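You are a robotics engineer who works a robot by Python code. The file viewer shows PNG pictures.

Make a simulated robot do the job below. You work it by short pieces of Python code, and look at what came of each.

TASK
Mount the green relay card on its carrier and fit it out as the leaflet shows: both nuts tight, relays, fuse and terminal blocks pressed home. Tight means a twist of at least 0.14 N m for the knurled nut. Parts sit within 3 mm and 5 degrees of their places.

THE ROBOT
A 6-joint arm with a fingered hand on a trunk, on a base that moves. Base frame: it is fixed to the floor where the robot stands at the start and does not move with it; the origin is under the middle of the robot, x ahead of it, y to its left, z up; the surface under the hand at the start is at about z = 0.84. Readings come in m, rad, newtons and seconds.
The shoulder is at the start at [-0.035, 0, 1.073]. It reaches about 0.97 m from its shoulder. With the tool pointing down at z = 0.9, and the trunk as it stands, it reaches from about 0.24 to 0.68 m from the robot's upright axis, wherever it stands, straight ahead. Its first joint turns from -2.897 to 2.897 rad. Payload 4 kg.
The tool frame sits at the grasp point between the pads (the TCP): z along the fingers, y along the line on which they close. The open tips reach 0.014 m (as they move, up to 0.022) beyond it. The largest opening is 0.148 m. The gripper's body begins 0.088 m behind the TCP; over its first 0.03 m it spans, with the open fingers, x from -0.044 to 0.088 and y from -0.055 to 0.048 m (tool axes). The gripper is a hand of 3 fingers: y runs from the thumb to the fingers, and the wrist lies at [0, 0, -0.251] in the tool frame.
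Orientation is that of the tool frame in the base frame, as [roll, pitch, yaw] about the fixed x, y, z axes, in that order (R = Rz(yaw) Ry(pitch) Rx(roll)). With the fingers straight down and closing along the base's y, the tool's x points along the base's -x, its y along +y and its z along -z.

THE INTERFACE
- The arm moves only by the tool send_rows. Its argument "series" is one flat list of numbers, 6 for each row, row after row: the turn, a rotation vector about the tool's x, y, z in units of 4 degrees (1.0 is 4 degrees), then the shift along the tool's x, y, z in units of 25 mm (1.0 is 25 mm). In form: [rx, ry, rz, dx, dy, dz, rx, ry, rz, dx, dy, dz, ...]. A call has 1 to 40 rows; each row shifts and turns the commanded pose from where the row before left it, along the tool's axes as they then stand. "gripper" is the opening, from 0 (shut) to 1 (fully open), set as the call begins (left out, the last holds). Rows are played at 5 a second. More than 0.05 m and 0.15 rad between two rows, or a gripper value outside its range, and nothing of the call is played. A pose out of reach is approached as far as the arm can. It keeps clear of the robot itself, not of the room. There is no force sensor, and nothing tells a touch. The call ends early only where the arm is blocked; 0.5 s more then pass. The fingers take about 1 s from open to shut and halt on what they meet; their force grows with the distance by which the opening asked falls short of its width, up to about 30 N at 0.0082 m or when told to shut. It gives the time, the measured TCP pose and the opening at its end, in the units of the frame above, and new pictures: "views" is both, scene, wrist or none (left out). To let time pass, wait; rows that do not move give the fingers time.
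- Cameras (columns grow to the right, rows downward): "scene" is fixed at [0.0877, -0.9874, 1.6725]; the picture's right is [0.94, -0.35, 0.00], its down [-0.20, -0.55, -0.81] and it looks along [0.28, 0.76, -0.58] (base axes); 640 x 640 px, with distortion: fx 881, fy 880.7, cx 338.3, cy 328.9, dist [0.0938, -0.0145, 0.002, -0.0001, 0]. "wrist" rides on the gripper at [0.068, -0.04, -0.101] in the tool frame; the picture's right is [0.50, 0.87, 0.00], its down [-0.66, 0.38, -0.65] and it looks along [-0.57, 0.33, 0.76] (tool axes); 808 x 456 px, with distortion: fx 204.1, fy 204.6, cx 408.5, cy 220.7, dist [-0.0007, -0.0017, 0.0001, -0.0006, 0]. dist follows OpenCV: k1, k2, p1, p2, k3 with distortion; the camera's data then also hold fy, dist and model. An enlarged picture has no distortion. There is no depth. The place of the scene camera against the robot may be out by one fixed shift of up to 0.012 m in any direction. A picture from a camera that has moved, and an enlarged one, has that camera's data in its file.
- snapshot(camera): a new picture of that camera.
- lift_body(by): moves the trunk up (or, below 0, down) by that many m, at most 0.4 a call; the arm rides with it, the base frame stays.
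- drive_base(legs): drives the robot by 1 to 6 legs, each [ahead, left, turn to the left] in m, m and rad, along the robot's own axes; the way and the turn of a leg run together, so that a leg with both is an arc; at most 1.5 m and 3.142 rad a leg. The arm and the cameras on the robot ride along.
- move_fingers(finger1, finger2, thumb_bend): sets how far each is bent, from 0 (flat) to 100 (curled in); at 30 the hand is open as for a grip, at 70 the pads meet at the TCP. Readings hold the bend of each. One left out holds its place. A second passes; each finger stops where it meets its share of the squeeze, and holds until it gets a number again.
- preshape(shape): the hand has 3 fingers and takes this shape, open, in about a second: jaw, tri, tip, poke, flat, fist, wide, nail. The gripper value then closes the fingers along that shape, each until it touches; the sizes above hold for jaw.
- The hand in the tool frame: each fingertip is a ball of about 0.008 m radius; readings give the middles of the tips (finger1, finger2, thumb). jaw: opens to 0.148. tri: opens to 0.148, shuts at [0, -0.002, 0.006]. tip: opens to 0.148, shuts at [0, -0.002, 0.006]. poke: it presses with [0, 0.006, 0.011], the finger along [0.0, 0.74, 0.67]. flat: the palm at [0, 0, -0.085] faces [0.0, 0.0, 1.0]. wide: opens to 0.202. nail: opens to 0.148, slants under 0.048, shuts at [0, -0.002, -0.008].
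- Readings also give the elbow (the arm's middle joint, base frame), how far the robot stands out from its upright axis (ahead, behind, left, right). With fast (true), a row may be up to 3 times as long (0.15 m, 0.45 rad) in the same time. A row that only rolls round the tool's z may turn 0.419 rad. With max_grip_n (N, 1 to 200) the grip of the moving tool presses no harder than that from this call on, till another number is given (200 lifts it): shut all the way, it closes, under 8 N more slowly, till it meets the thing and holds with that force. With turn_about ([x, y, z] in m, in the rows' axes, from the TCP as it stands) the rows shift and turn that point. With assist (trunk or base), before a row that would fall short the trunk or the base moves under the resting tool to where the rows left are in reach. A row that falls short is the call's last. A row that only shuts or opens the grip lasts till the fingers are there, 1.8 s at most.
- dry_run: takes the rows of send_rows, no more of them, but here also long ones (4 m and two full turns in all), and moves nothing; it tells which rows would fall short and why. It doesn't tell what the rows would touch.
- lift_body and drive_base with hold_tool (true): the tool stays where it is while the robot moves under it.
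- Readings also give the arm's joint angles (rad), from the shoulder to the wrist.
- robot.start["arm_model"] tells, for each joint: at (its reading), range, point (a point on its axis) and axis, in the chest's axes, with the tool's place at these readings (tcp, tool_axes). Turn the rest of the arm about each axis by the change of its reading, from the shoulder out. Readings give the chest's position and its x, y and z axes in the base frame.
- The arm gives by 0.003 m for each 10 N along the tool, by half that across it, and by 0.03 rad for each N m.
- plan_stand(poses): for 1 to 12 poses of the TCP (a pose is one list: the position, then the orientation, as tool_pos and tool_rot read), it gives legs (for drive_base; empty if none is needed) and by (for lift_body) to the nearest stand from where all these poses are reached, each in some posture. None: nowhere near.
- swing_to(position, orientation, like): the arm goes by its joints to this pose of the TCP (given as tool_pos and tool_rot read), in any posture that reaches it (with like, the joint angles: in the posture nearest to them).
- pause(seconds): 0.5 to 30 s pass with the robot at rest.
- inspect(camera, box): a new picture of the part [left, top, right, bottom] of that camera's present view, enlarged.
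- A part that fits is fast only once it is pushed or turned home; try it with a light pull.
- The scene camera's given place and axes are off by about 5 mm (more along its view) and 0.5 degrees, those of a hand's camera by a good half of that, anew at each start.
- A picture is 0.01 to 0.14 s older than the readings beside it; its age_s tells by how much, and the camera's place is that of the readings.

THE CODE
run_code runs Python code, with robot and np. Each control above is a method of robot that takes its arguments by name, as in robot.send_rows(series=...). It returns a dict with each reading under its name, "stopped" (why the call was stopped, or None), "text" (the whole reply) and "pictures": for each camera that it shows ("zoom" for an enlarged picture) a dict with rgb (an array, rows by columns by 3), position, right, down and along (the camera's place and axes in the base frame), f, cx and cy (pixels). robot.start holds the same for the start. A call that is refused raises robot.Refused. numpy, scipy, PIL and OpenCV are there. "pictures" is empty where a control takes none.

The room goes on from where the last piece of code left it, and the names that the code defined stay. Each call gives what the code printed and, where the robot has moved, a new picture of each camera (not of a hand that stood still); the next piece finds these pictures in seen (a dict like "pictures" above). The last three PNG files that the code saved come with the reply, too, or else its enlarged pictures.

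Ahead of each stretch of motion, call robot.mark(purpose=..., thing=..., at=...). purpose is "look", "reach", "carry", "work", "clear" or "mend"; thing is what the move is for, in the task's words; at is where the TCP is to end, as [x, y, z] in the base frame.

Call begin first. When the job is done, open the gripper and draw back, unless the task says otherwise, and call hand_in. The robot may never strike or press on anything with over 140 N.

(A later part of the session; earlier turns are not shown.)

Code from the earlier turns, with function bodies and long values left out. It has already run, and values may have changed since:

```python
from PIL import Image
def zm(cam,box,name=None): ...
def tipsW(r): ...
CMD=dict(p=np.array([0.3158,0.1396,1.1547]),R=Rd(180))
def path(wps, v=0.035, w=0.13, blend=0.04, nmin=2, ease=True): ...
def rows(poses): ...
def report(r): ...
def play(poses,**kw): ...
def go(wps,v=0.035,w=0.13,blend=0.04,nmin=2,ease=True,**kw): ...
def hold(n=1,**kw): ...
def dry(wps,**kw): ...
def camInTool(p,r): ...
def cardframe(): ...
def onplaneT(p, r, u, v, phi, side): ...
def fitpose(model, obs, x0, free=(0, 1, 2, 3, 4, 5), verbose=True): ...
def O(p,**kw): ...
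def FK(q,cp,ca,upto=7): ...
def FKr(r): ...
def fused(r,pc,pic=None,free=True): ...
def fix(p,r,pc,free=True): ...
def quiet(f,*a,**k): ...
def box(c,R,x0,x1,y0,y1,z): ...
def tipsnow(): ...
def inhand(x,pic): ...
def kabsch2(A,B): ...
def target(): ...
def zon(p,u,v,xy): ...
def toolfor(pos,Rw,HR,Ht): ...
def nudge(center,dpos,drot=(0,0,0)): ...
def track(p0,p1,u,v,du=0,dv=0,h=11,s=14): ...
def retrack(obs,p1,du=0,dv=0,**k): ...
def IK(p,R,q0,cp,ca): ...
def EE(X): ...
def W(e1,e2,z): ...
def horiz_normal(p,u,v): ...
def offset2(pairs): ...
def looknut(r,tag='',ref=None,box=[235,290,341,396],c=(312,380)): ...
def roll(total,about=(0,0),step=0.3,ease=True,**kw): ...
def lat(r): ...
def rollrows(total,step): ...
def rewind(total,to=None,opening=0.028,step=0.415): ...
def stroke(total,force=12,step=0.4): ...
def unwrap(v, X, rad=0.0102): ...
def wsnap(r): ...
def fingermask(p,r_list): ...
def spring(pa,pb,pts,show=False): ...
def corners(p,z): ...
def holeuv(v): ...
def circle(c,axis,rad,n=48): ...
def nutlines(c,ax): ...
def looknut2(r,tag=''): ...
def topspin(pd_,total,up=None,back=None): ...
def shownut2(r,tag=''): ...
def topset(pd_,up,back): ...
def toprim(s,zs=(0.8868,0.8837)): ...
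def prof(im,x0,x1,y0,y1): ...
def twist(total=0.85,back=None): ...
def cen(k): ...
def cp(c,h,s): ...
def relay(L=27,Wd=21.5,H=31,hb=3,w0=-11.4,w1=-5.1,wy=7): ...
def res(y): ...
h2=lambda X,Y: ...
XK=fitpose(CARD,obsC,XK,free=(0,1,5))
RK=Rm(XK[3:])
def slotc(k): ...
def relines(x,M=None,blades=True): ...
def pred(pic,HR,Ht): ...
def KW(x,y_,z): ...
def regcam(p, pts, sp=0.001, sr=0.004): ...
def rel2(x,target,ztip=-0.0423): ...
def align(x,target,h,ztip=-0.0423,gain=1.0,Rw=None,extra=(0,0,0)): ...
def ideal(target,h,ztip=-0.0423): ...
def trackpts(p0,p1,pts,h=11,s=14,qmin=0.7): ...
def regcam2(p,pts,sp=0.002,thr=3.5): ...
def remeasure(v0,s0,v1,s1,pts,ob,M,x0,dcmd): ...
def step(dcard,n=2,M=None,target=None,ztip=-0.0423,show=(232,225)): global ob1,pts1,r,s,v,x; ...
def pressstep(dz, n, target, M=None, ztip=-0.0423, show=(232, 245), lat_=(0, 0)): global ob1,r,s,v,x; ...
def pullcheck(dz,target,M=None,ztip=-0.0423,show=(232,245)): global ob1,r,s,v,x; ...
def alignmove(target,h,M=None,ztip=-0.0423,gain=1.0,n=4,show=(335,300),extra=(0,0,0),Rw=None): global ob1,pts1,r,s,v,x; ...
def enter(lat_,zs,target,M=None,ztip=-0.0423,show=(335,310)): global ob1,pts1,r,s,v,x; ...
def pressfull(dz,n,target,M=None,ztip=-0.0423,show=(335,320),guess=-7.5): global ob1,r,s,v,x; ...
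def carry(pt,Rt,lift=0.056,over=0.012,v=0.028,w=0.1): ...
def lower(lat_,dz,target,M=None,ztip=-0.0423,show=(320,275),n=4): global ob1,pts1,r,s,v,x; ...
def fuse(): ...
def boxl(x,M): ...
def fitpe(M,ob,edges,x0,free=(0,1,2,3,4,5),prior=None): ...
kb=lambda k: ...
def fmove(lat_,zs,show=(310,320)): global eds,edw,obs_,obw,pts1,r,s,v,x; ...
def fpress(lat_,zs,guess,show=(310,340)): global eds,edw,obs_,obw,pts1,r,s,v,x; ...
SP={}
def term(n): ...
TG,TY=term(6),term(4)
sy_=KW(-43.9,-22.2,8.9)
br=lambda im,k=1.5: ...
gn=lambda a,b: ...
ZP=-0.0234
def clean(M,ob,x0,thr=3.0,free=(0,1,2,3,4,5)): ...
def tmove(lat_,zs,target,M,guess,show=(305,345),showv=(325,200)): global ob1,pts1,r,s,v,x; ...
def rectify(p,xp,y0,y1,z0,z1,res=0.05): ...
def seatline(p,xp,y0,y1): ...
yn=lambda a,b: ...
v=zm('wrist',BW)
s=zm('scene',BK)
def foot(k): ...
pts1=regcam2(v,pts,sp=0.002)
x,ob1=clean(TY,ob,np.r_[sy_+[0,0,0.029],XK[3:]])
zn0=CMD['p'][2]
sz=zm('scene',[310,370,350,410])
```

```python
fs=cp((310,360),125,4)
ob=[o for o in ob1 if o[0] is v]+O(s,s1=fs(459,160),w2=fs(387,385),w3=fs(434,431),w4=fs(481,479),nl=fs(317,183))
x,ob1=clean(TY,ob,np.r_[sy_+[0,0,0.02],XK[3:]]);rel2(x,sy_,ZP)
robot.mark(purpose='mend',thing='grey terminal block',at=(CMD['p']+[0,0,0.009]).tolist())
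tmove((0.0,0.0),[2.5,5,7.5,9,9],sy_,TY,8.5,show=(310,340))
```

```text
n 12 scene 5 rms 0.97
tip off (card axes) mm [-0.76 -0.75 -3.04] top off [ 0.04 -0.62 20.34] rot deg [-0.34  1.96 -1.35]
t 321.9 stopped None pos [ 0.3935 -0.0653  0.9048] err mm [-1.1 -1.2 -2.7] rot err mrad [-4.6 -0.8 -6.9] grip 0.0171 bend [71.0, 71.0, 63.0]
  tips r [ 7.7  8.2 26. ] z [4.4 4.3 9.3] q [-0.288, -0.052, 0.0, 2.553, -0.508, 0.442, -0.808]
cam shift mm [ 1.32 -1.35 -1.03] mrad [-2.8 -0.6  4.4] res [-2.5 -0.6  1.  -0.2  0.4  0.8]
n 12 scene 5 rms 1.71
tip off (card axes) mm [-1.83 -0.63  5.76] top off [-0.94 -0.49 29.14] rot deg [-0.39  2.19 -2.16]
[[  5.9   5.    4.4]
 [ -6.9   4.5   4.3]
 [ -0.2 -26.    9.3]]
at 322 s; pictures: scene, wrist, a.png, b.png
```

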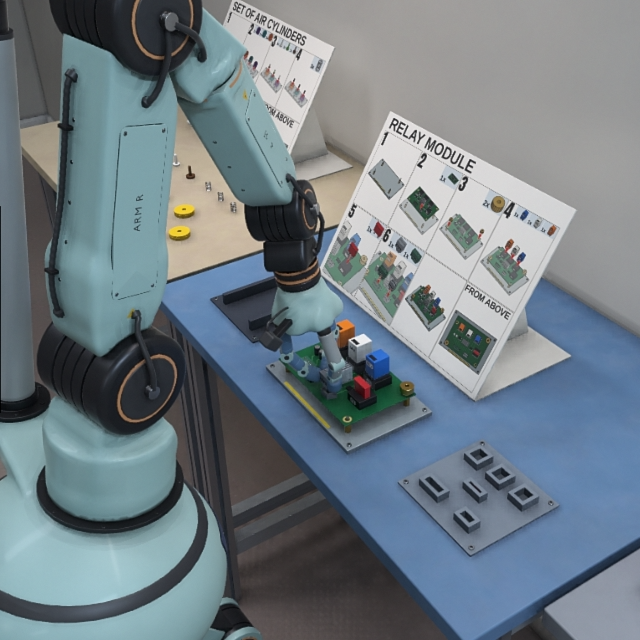

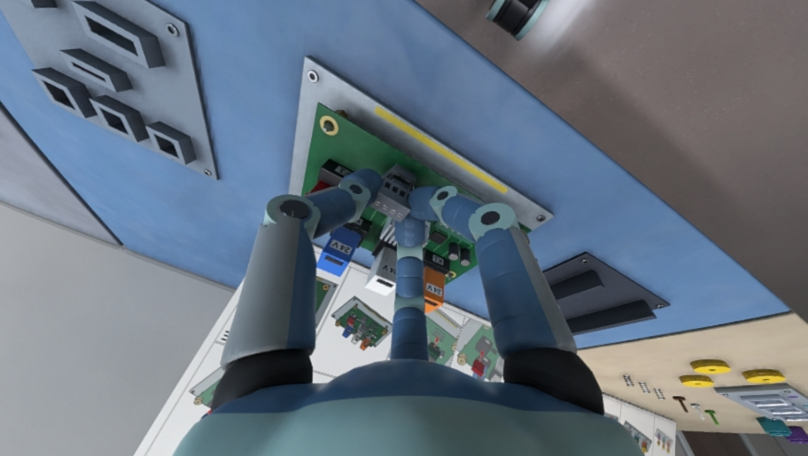

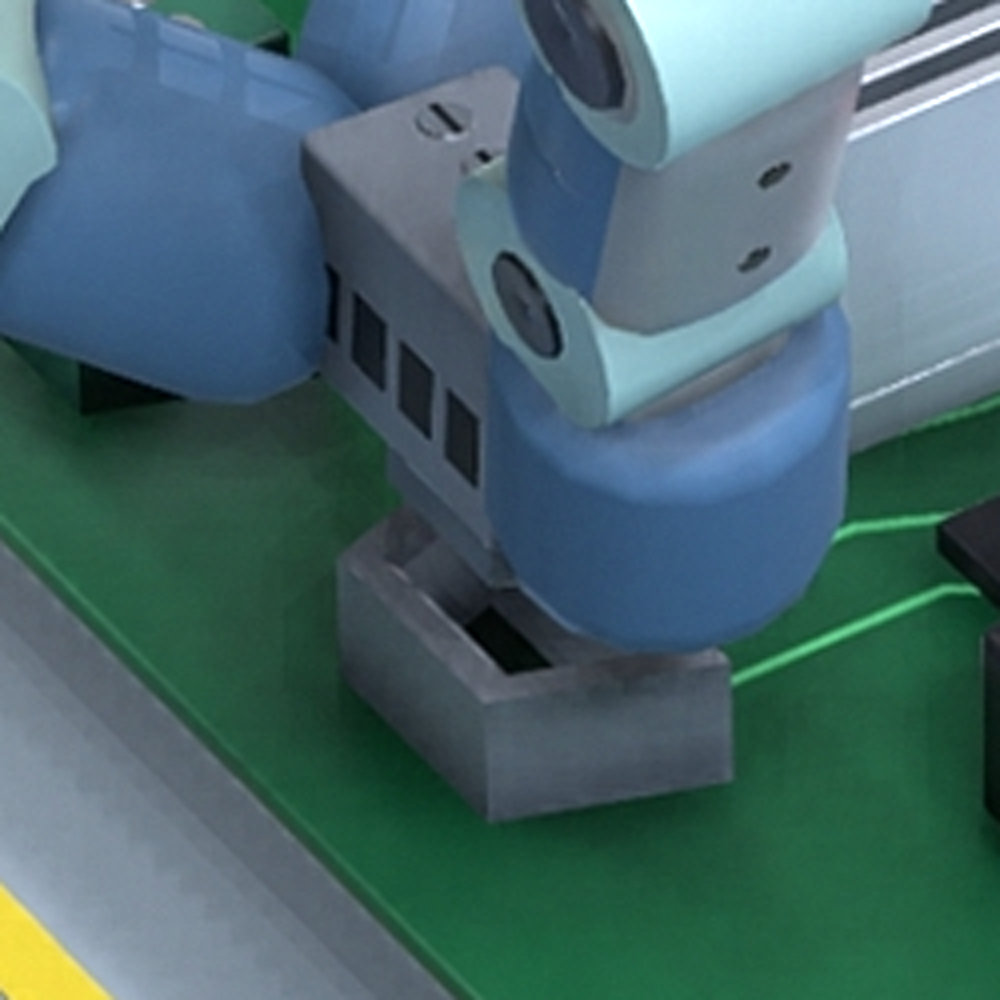

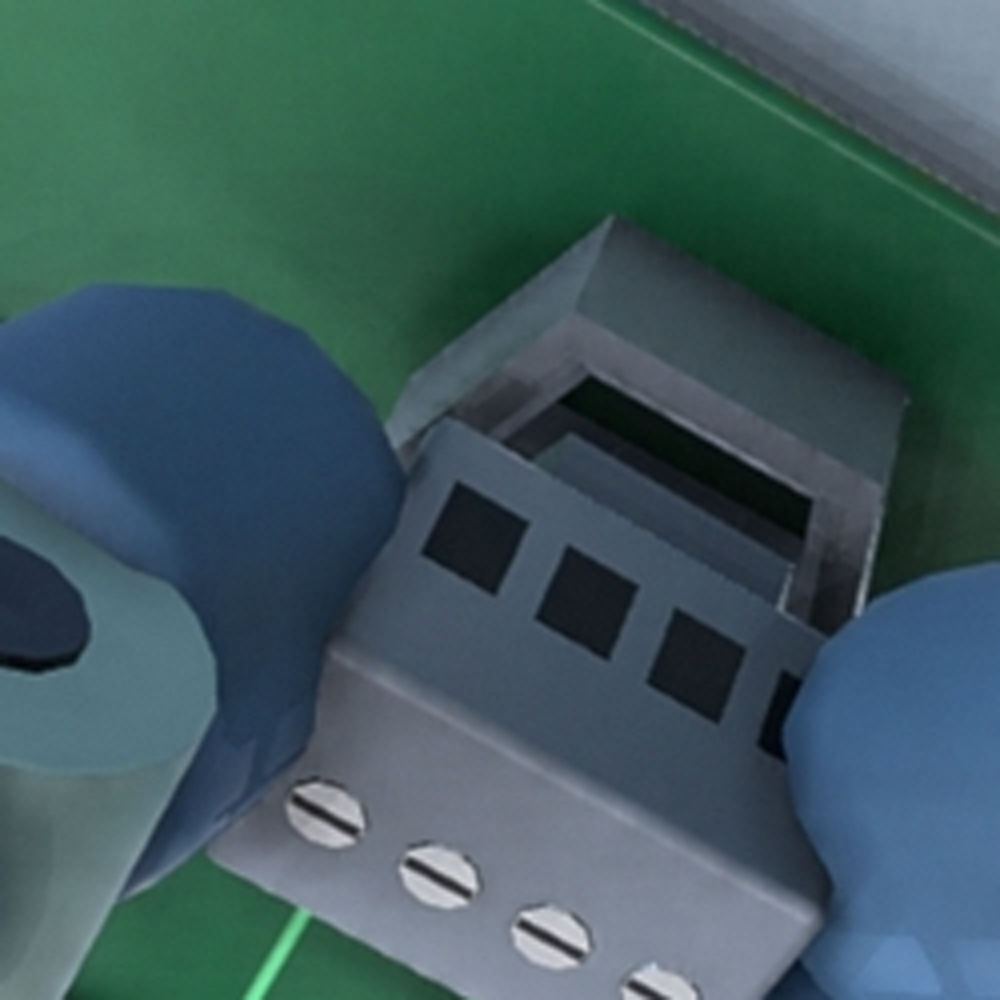

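```python
fs=cp((310,340),125,4);fv=cp((325,200),125,4)
for X,u,w in pts1: print((RK.T@(X-XK[:3])*1000).round(1),round(u,1),round(w,1))
pts=[(foot('nr'),*fv(612,215)),(foot('nl'),*fv(906,392)),(SP['y']['nr'],*fv(573,312)),(SP['y']['nl'],*fv(886,490))]+[q for q in pts1 if np.linalg.norm(q[0][:2]-sy_[:2])>0.02]
pts1=regcam2(v,pts,sp=0.002)
ob=O(v,s4=fv(326,814),s3=fv(440,875),s2=fv(552,937),w4=fv(475,538),w3=fv(587,602),w2=fv(697,665),bnr=fv(441,417),pnr=fv(571,433),pnl=fv(791,563))+\
   O(s,s1=fs(444,121),w2=fs(369,341),w3=fs(416,391),w4=fs(463,438),nl=fs(301,141),pnl=fs(389,487),pnr=fs(494,584))
x,ob1=clean(TY,ob,np.r_[sy_+[0,0,0.029],XK[3:]]);rel2(x,sy_,ZP)
```

```text
[-50.6 -30.4   0. ] 353.8 128.0
[-51.  -14.3   0. ] 425.5 169.7
[-26.3 -74.4  13.7] 64.0 140.7
cam shift mm [ 0.72 -1.42 -0.59] mrad [-3.6 -0.3  8.3] res [-0.1  0.2  1.7 -1.7 -1.   0.4 -0.3 -0.4  0.2  0.9]
n 15 scene 6 rms 1.78
tip off (card axes) mm [-1.61 -0.4   6.06] top off [-1.14 -0.86 29.45] rot deg [ 1.13  1.16 -1.1 ]
at 322 s; pictures: none, as the robot has not moved
```

```python
robot.mark(purpose='mend',thing='grey terminal block',at=(CMD['p']+[0.001,0.0005,-0.005]).tolist())
tmove((1.0,0.3),[-2,-4,-5,-5],sy_,TY,-5,show=(310,340))
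```

```text
t 323.0 stopped None pos [ 0.3952 -0.0644  0.8982] err mm [-0.3 -0.8 -4.3] rot err mrad [-4.8  0.2 -6.9] grip 0.0171 bend [71.0, 71.0, 63.0]
  tips r [ 7.7  8.2 26. ] z [4.4 4.3 9.3] q [-0.286, -0.035, 0.0, 2.553, -0.527, 0.424, -0.791]
cam shift mm [ 2.36 -1.59 -0.28] mrad [-0.1  2.7 -0.1] res [ 0.2 -3.   3.6 -6.6 -6.5  3.4 -0.8  8.4  0.6 -0.2]
cam shift mm [ 1.84 -1.83 -0.43] mrad [-2.9  0.7  5.1] res [-0.3 -0.6  2.7 -3.8 -7.2  5.8  0.5  0.4]
n 8 scene 5 rms 0.68
tip off (card axes) mm [-0.61 -0.86  0.85] top off [ 0.24 -1.18 24.24] rot deg [ 0.76  2.08 -1.03]
[[  5.9   5.    4.4]
 [ -6.9   4.5   4.3]
 [ -0.2 -26.    9.3]]
at 323 s; pictures: scene, wrist, a.png, b.png
```

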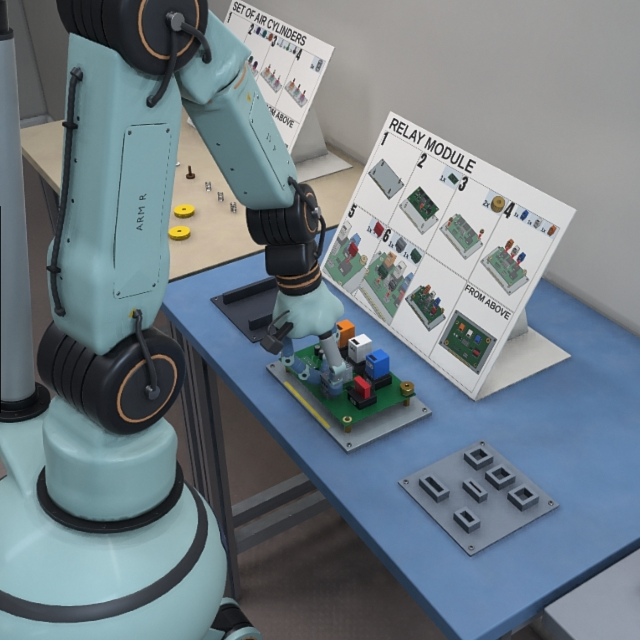

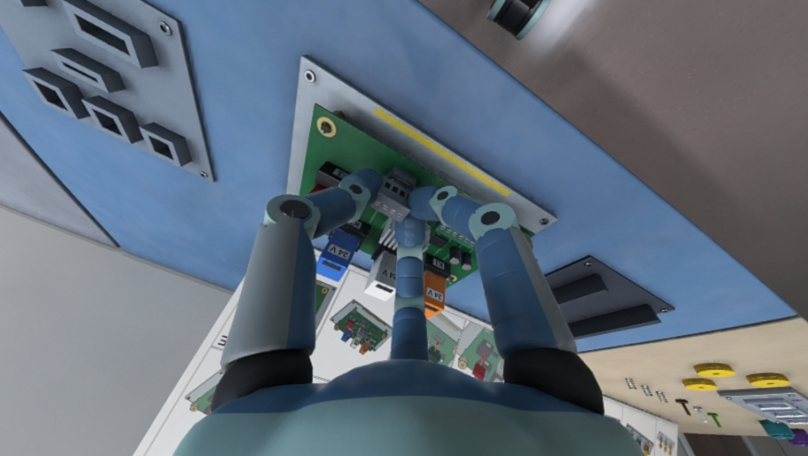

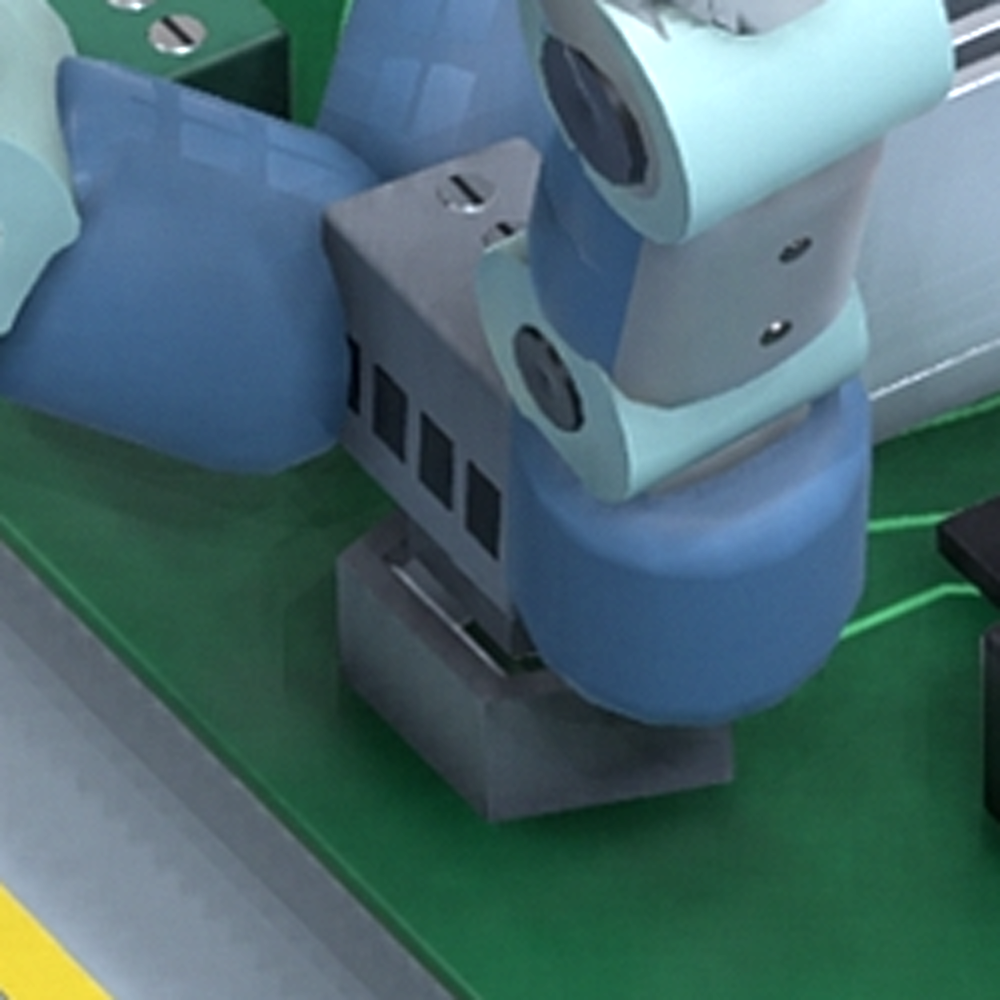

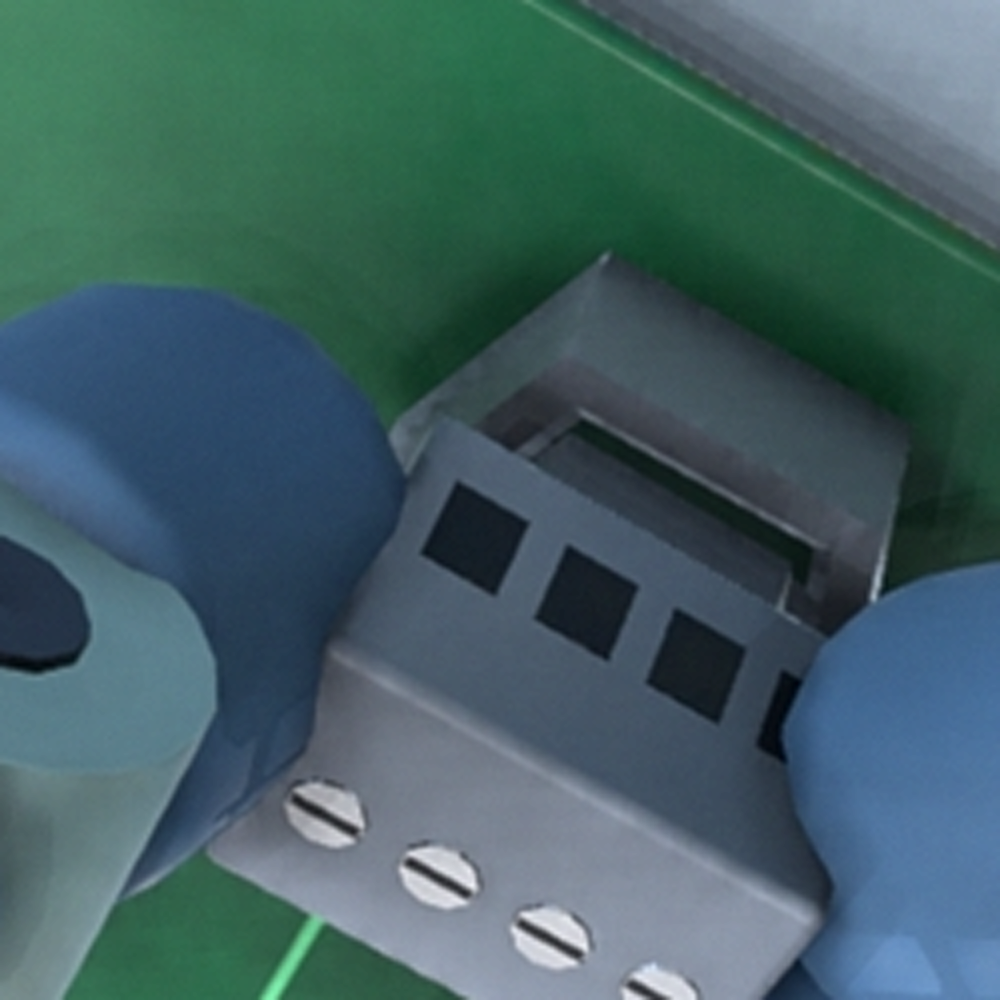

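```python
robot.mark(purpose='mend',thing='grey terminal block',at=(CMD['p']+[0,0.0006,-0.006]).tolist())
tmove((-0.1,0.7),[0,-2,-4,-6,-6],sy_,TY,-6,show=(310,360))
sz=zm('scene',[310,370,350,410]); im=seatline(sz,-50.85,-30,-14.5)
Image.fromarray(br(sz['rgb'])).save('c.png')
print(CMD['p'])
```

```text
t 324.2 stopped None pos [ 0.3952 -0.0639  0.8928] err mm [-0.1 -1.  -3.7] rot err mrad [-4.8  0.2 -7.9] grip 0.0171 bend [71.0, 71.0, 63.0]
  tips r [ 6.9  8.2 26. ] z [4.  4.3 9.3] q [-0.29, -0.016, 0.0, 2.555, -0.555, 0.408, -0.756]
cam shift mm [ 1.86 -1.89 -0.66] mrad [-3.7  0.7  8. ] res [-0.3 -1.   2.8 -3.1 -9.2  6.9  0.5  0.6]
n 8 scene 5 rms 0.62
tip off (card axes) mm [-0.45 -0.03 -4.56] top off [ 0.54 -0.26 18.82] rot deg [ 0.54  2.43 -1.07]
[[  4.8   4.9   4. ]
 [ -6.9   4.5   4.3]
 [ -0.2 -26.    9.3]]
edges [22.0, 21.6, 16.45, 13.0, 12.65, 12.2, 10.65, 9.55, 9.0, 1.75, -0.0, -0.05]
edges [21.75, 21.35, 16.3, 12.8, 12.35, 10.4, 9.45, 9.05, 1.7, 1.4, -0.05]
[ 0.3953 -0.0629  0.8965]
at 324 s; pictures: scene, wrist, a.png, b.png, c.png
```

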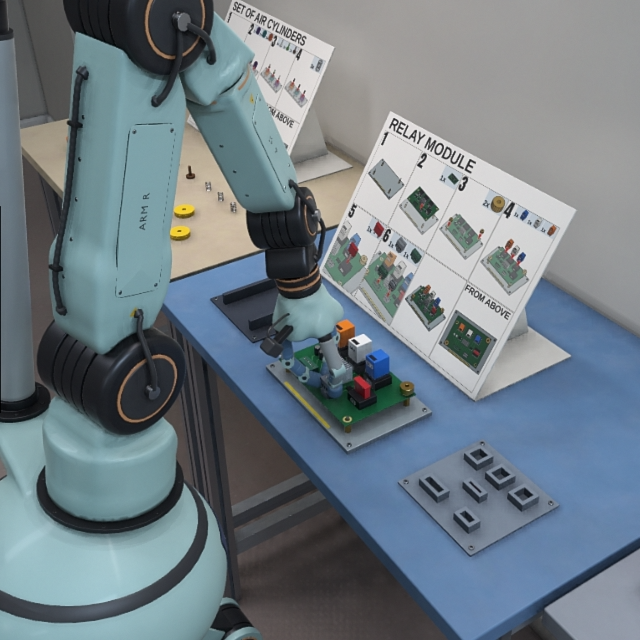

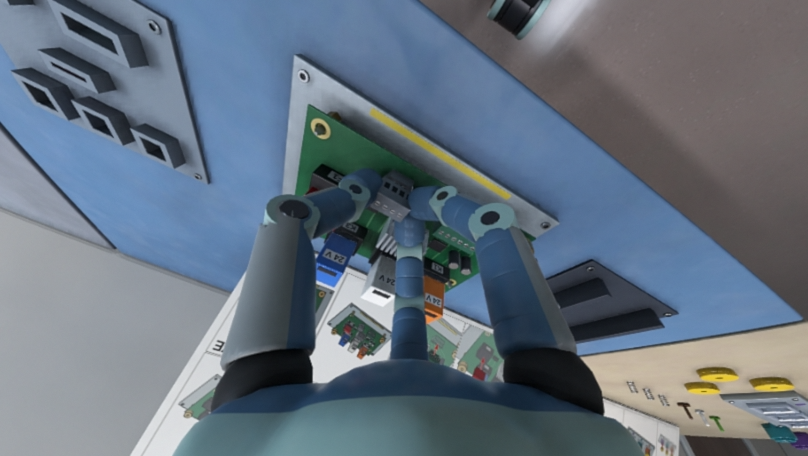

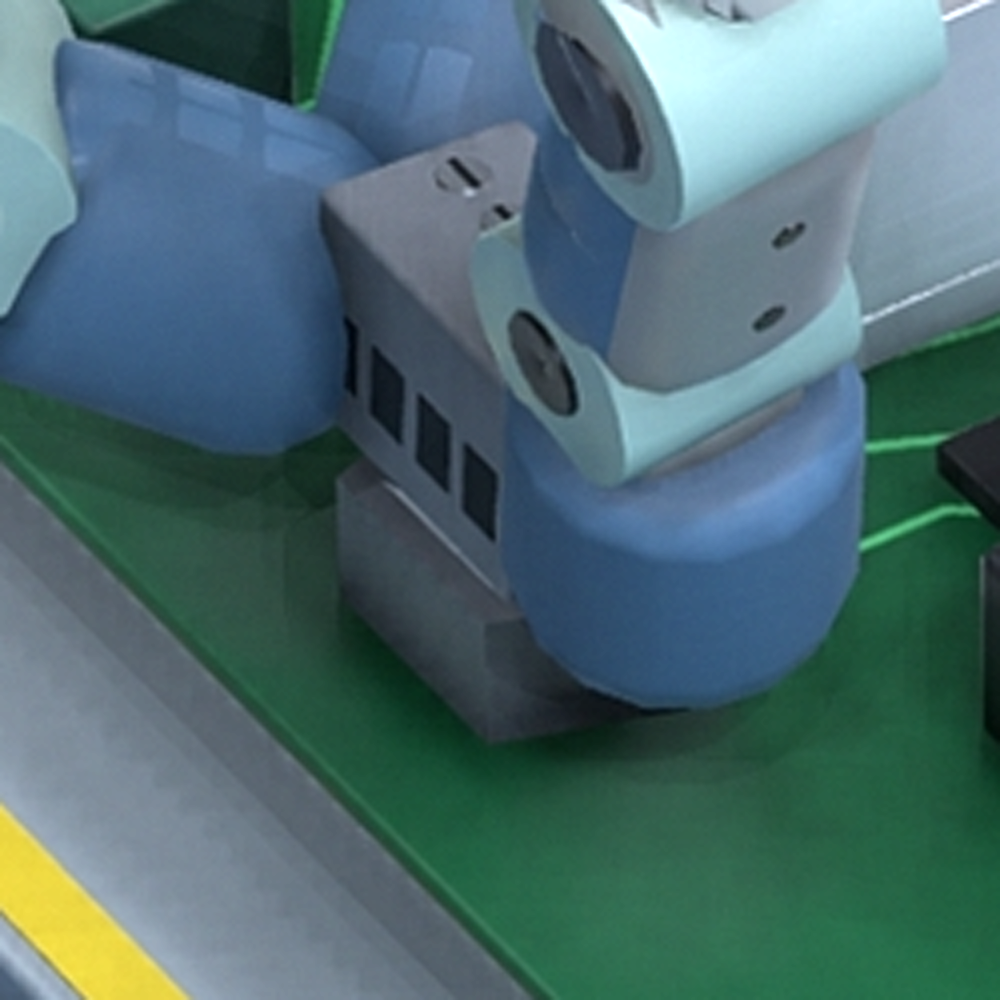

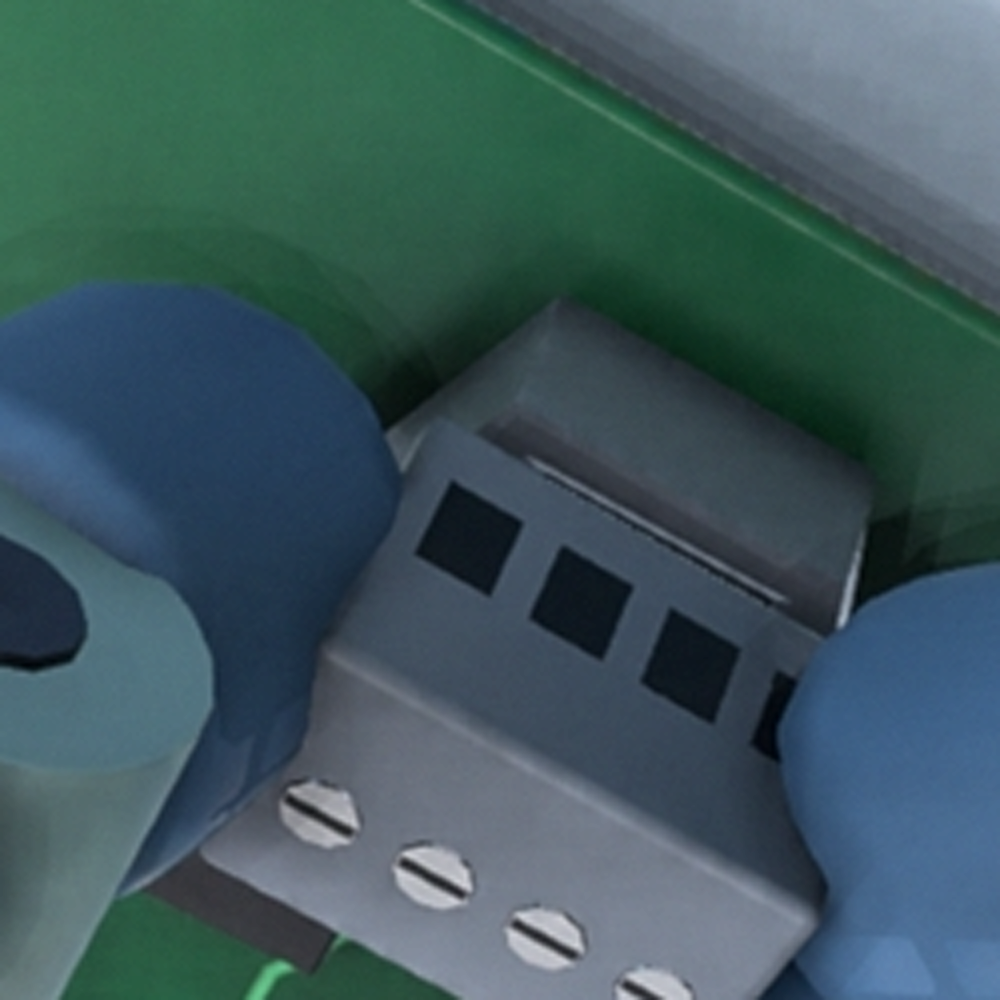

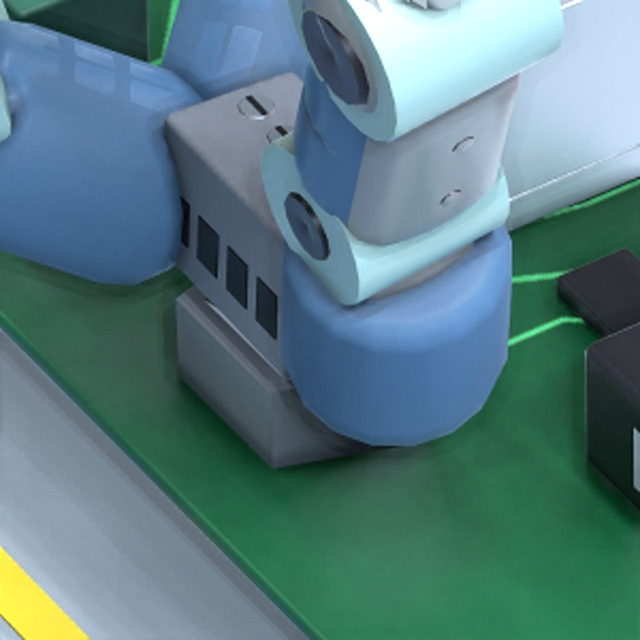

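```python
robot.mark(purpose='work',thing='grey terminal block',at=(CMD['p']+[0,0,-0.004]).tolist())
zneu=CMD['p'][2]-0.00285
tmove((-0.7,0.0),[-2,-4,-6,-8,-10,-12,-13.3,-13.3,-13.3],sy_,TY,-2.85,show=(310,360))
sz=zm('scene',[310,370,350,410]); im=seatline(sz,-50.85,-30,-14.5)
Image.fromarray(br(sz['rgb'])).save('c.png')
print(CMD['p'],zneu)
```

```text
t 325.4 stopped None pos [ 0.3954 -0.0631  0.8899] err mm [ 0.8 -0.   6.7] rot err mrad [-12.4  -6.6  -9.1] grip 0.0171 bend [71.0, 71.0, 63.0]
  tips r [ 6.4  7.6 26.8] z [3.2 2.9 8.6] q [-0.295, 0.0, 0.0, 2.559, -0.597, 0.396, -0.707]
cam shift mm [ 1.97 -1.65 -0.83] mrad [-3.2  0.9  6.9] res [ -0.4  -1.    2.8  -2.3 -10.5   9.    0.6   0.5]
n 8 scene 5 rms 0.77
tip off (card axes) mm [-0.42 -0.5  -6.99] top off [-0.32 -0.38 16.41] rot deg [-0.31  0.25 -1.43]
[[  5.2   3.8   3.2]
 [ -6.4   4.1   2.9]
 [ -0.1 -26.8   8.6]]
edges [25.95, 25.05, 18.35, 17.9, 13.0, 9.8, 9.1, 1.35, -0.0]
edges [25.5, 25.1, 24.8, 18.15, 17.75, 13.35, 12.9, 9.6, 9.1, 1.65, 0.15]
[ 0.3946 -0.0631  0.8832] 0.8936907255301316
at 325 s; pictures: scene, wrist, a.png, b.png, c.png
```

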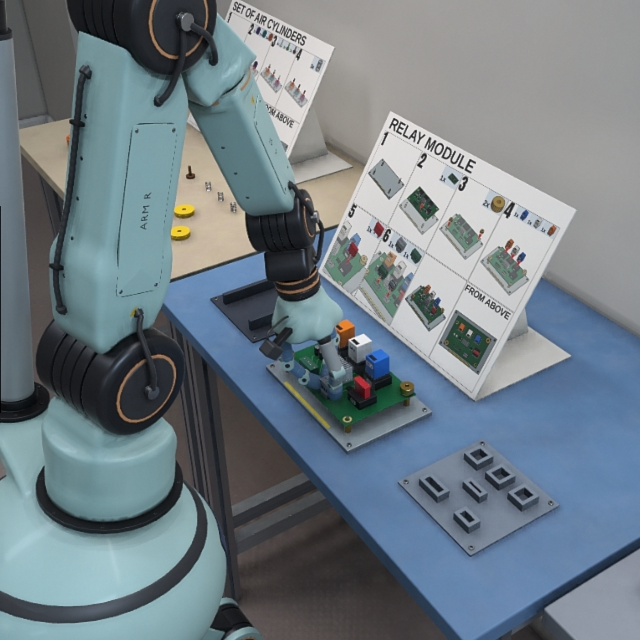

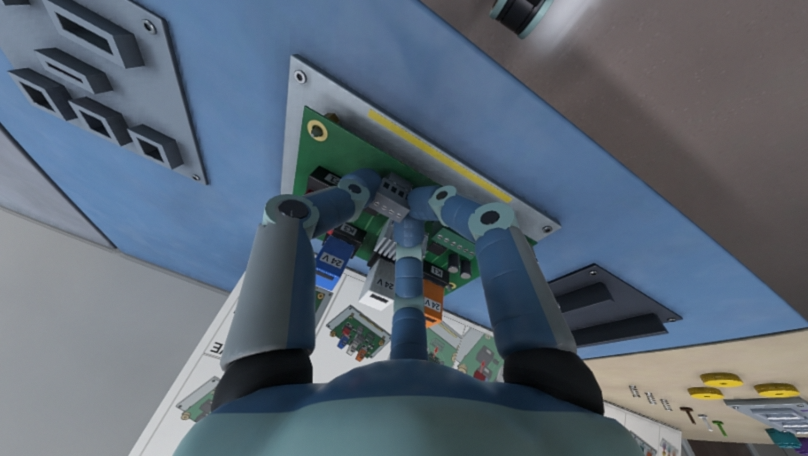

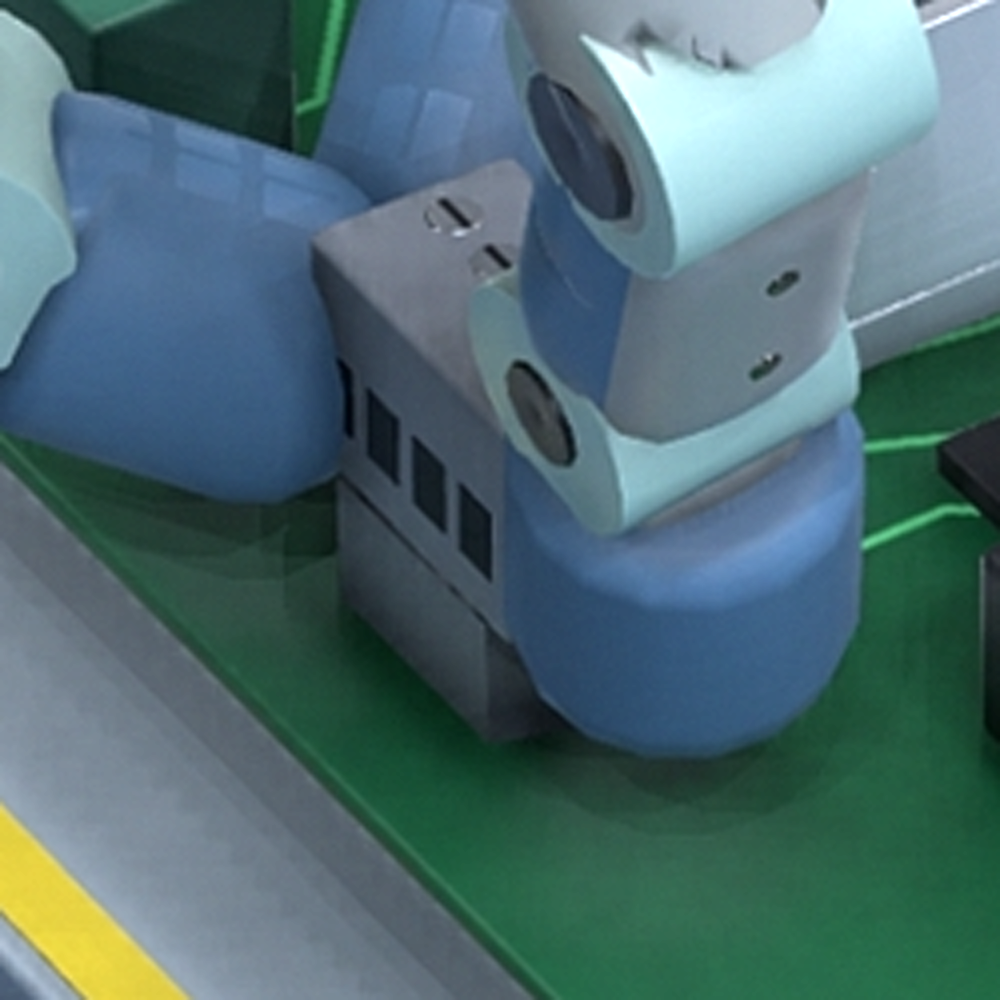

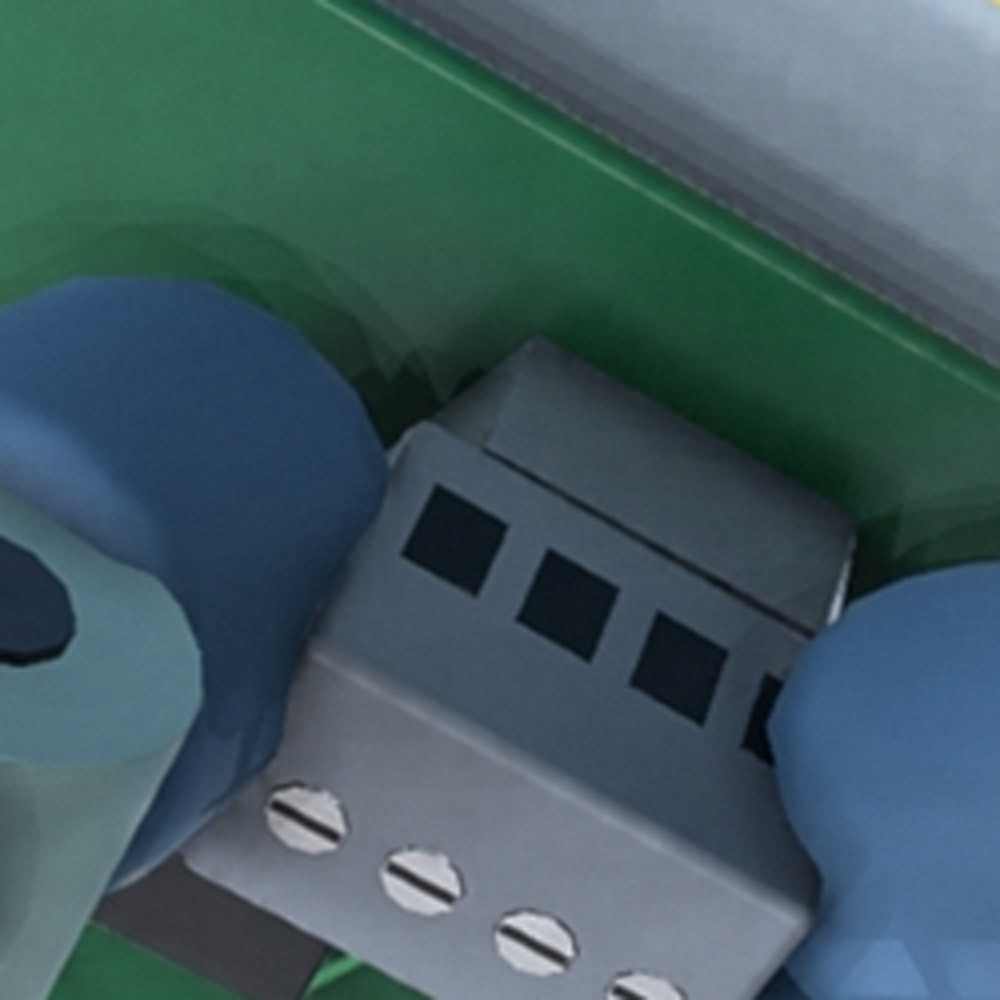

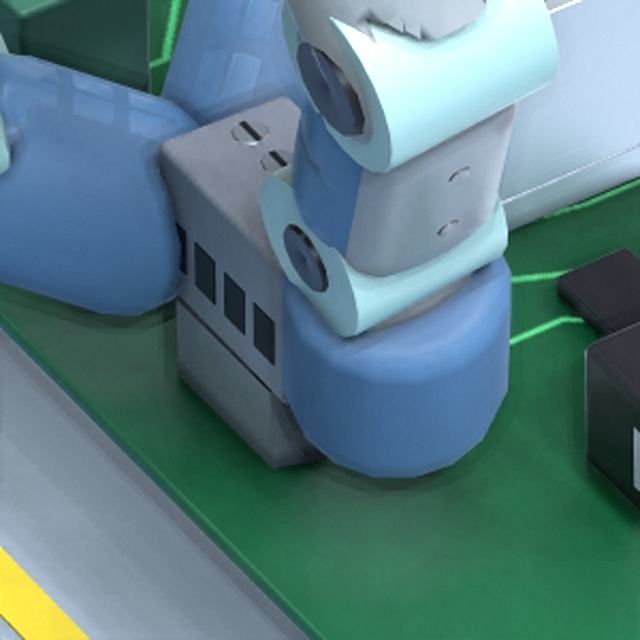

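```python
robot.mark(purpose='work',thing='grey terminal block',at=[CMD['p'][0],CMD['p'][1],0.8948])
d=(0.8948-CMD['p'][2])*1000
tmove((0.0,0.0),[3,6,8.5,10.5,d,d],sy_,TY,0,show=(310,360))
sz=zm('scene',[310,370,350,410]); im=seatline(sz,-50.85,-30,-14.5)
Image.fromarray(br(sz['rgb'])).save('c.png')
print(CMD['p'],zneu)
```

```text
t 326.8 stopped None pos [ 0.3957 -0.0628  0.8963] err mm [1.1 0.3 1.5] rot err mrad [-4.6 -0.8 -7.9] grip 0.0169 bend [71.0, 71.0, 63.0]
  tips r [ 6.9  8.2 26.8] z [3.1 4.1 8.6] q [-0.288, -0.017, 0.0, 2.552, -0.543, 0.414, -0.768]
cam shift mm [ 2.12 -2.57 -1.48] mrad [-3.9  0.9  7.5] res [-0.4 -0.9  2.7 -3.7 -7.5  7.1  0.6  0.6]
n 3 scene 0 rms 0.07
tip off (card axes) mm [-11.36   8.13  13.14] top off [-11.41  -2.78  33.84] rot deg [27.41 -5.4  21.34]
[[  5.1   4.7   3.1]
 [ -6.6   4.8   4.1]
 [ -0.1 -26.8   8.6]]
edges [24.35, 23.95, 18.65, 15.1, 12.7, 11.7, 9.05, 1.55, 0.05]
edges [24.05, 23.65, 18.4, 14.85, 14.35, 13.7, 12.95, 12.5, 11.55, 9.05, 1.85, 1.65, 0.15]
[ 0.3946 -0.0631  0.8948] 0.8936907255301316
at 327 s; pictures: scene, wrist, a.png, b.png, c.png
```

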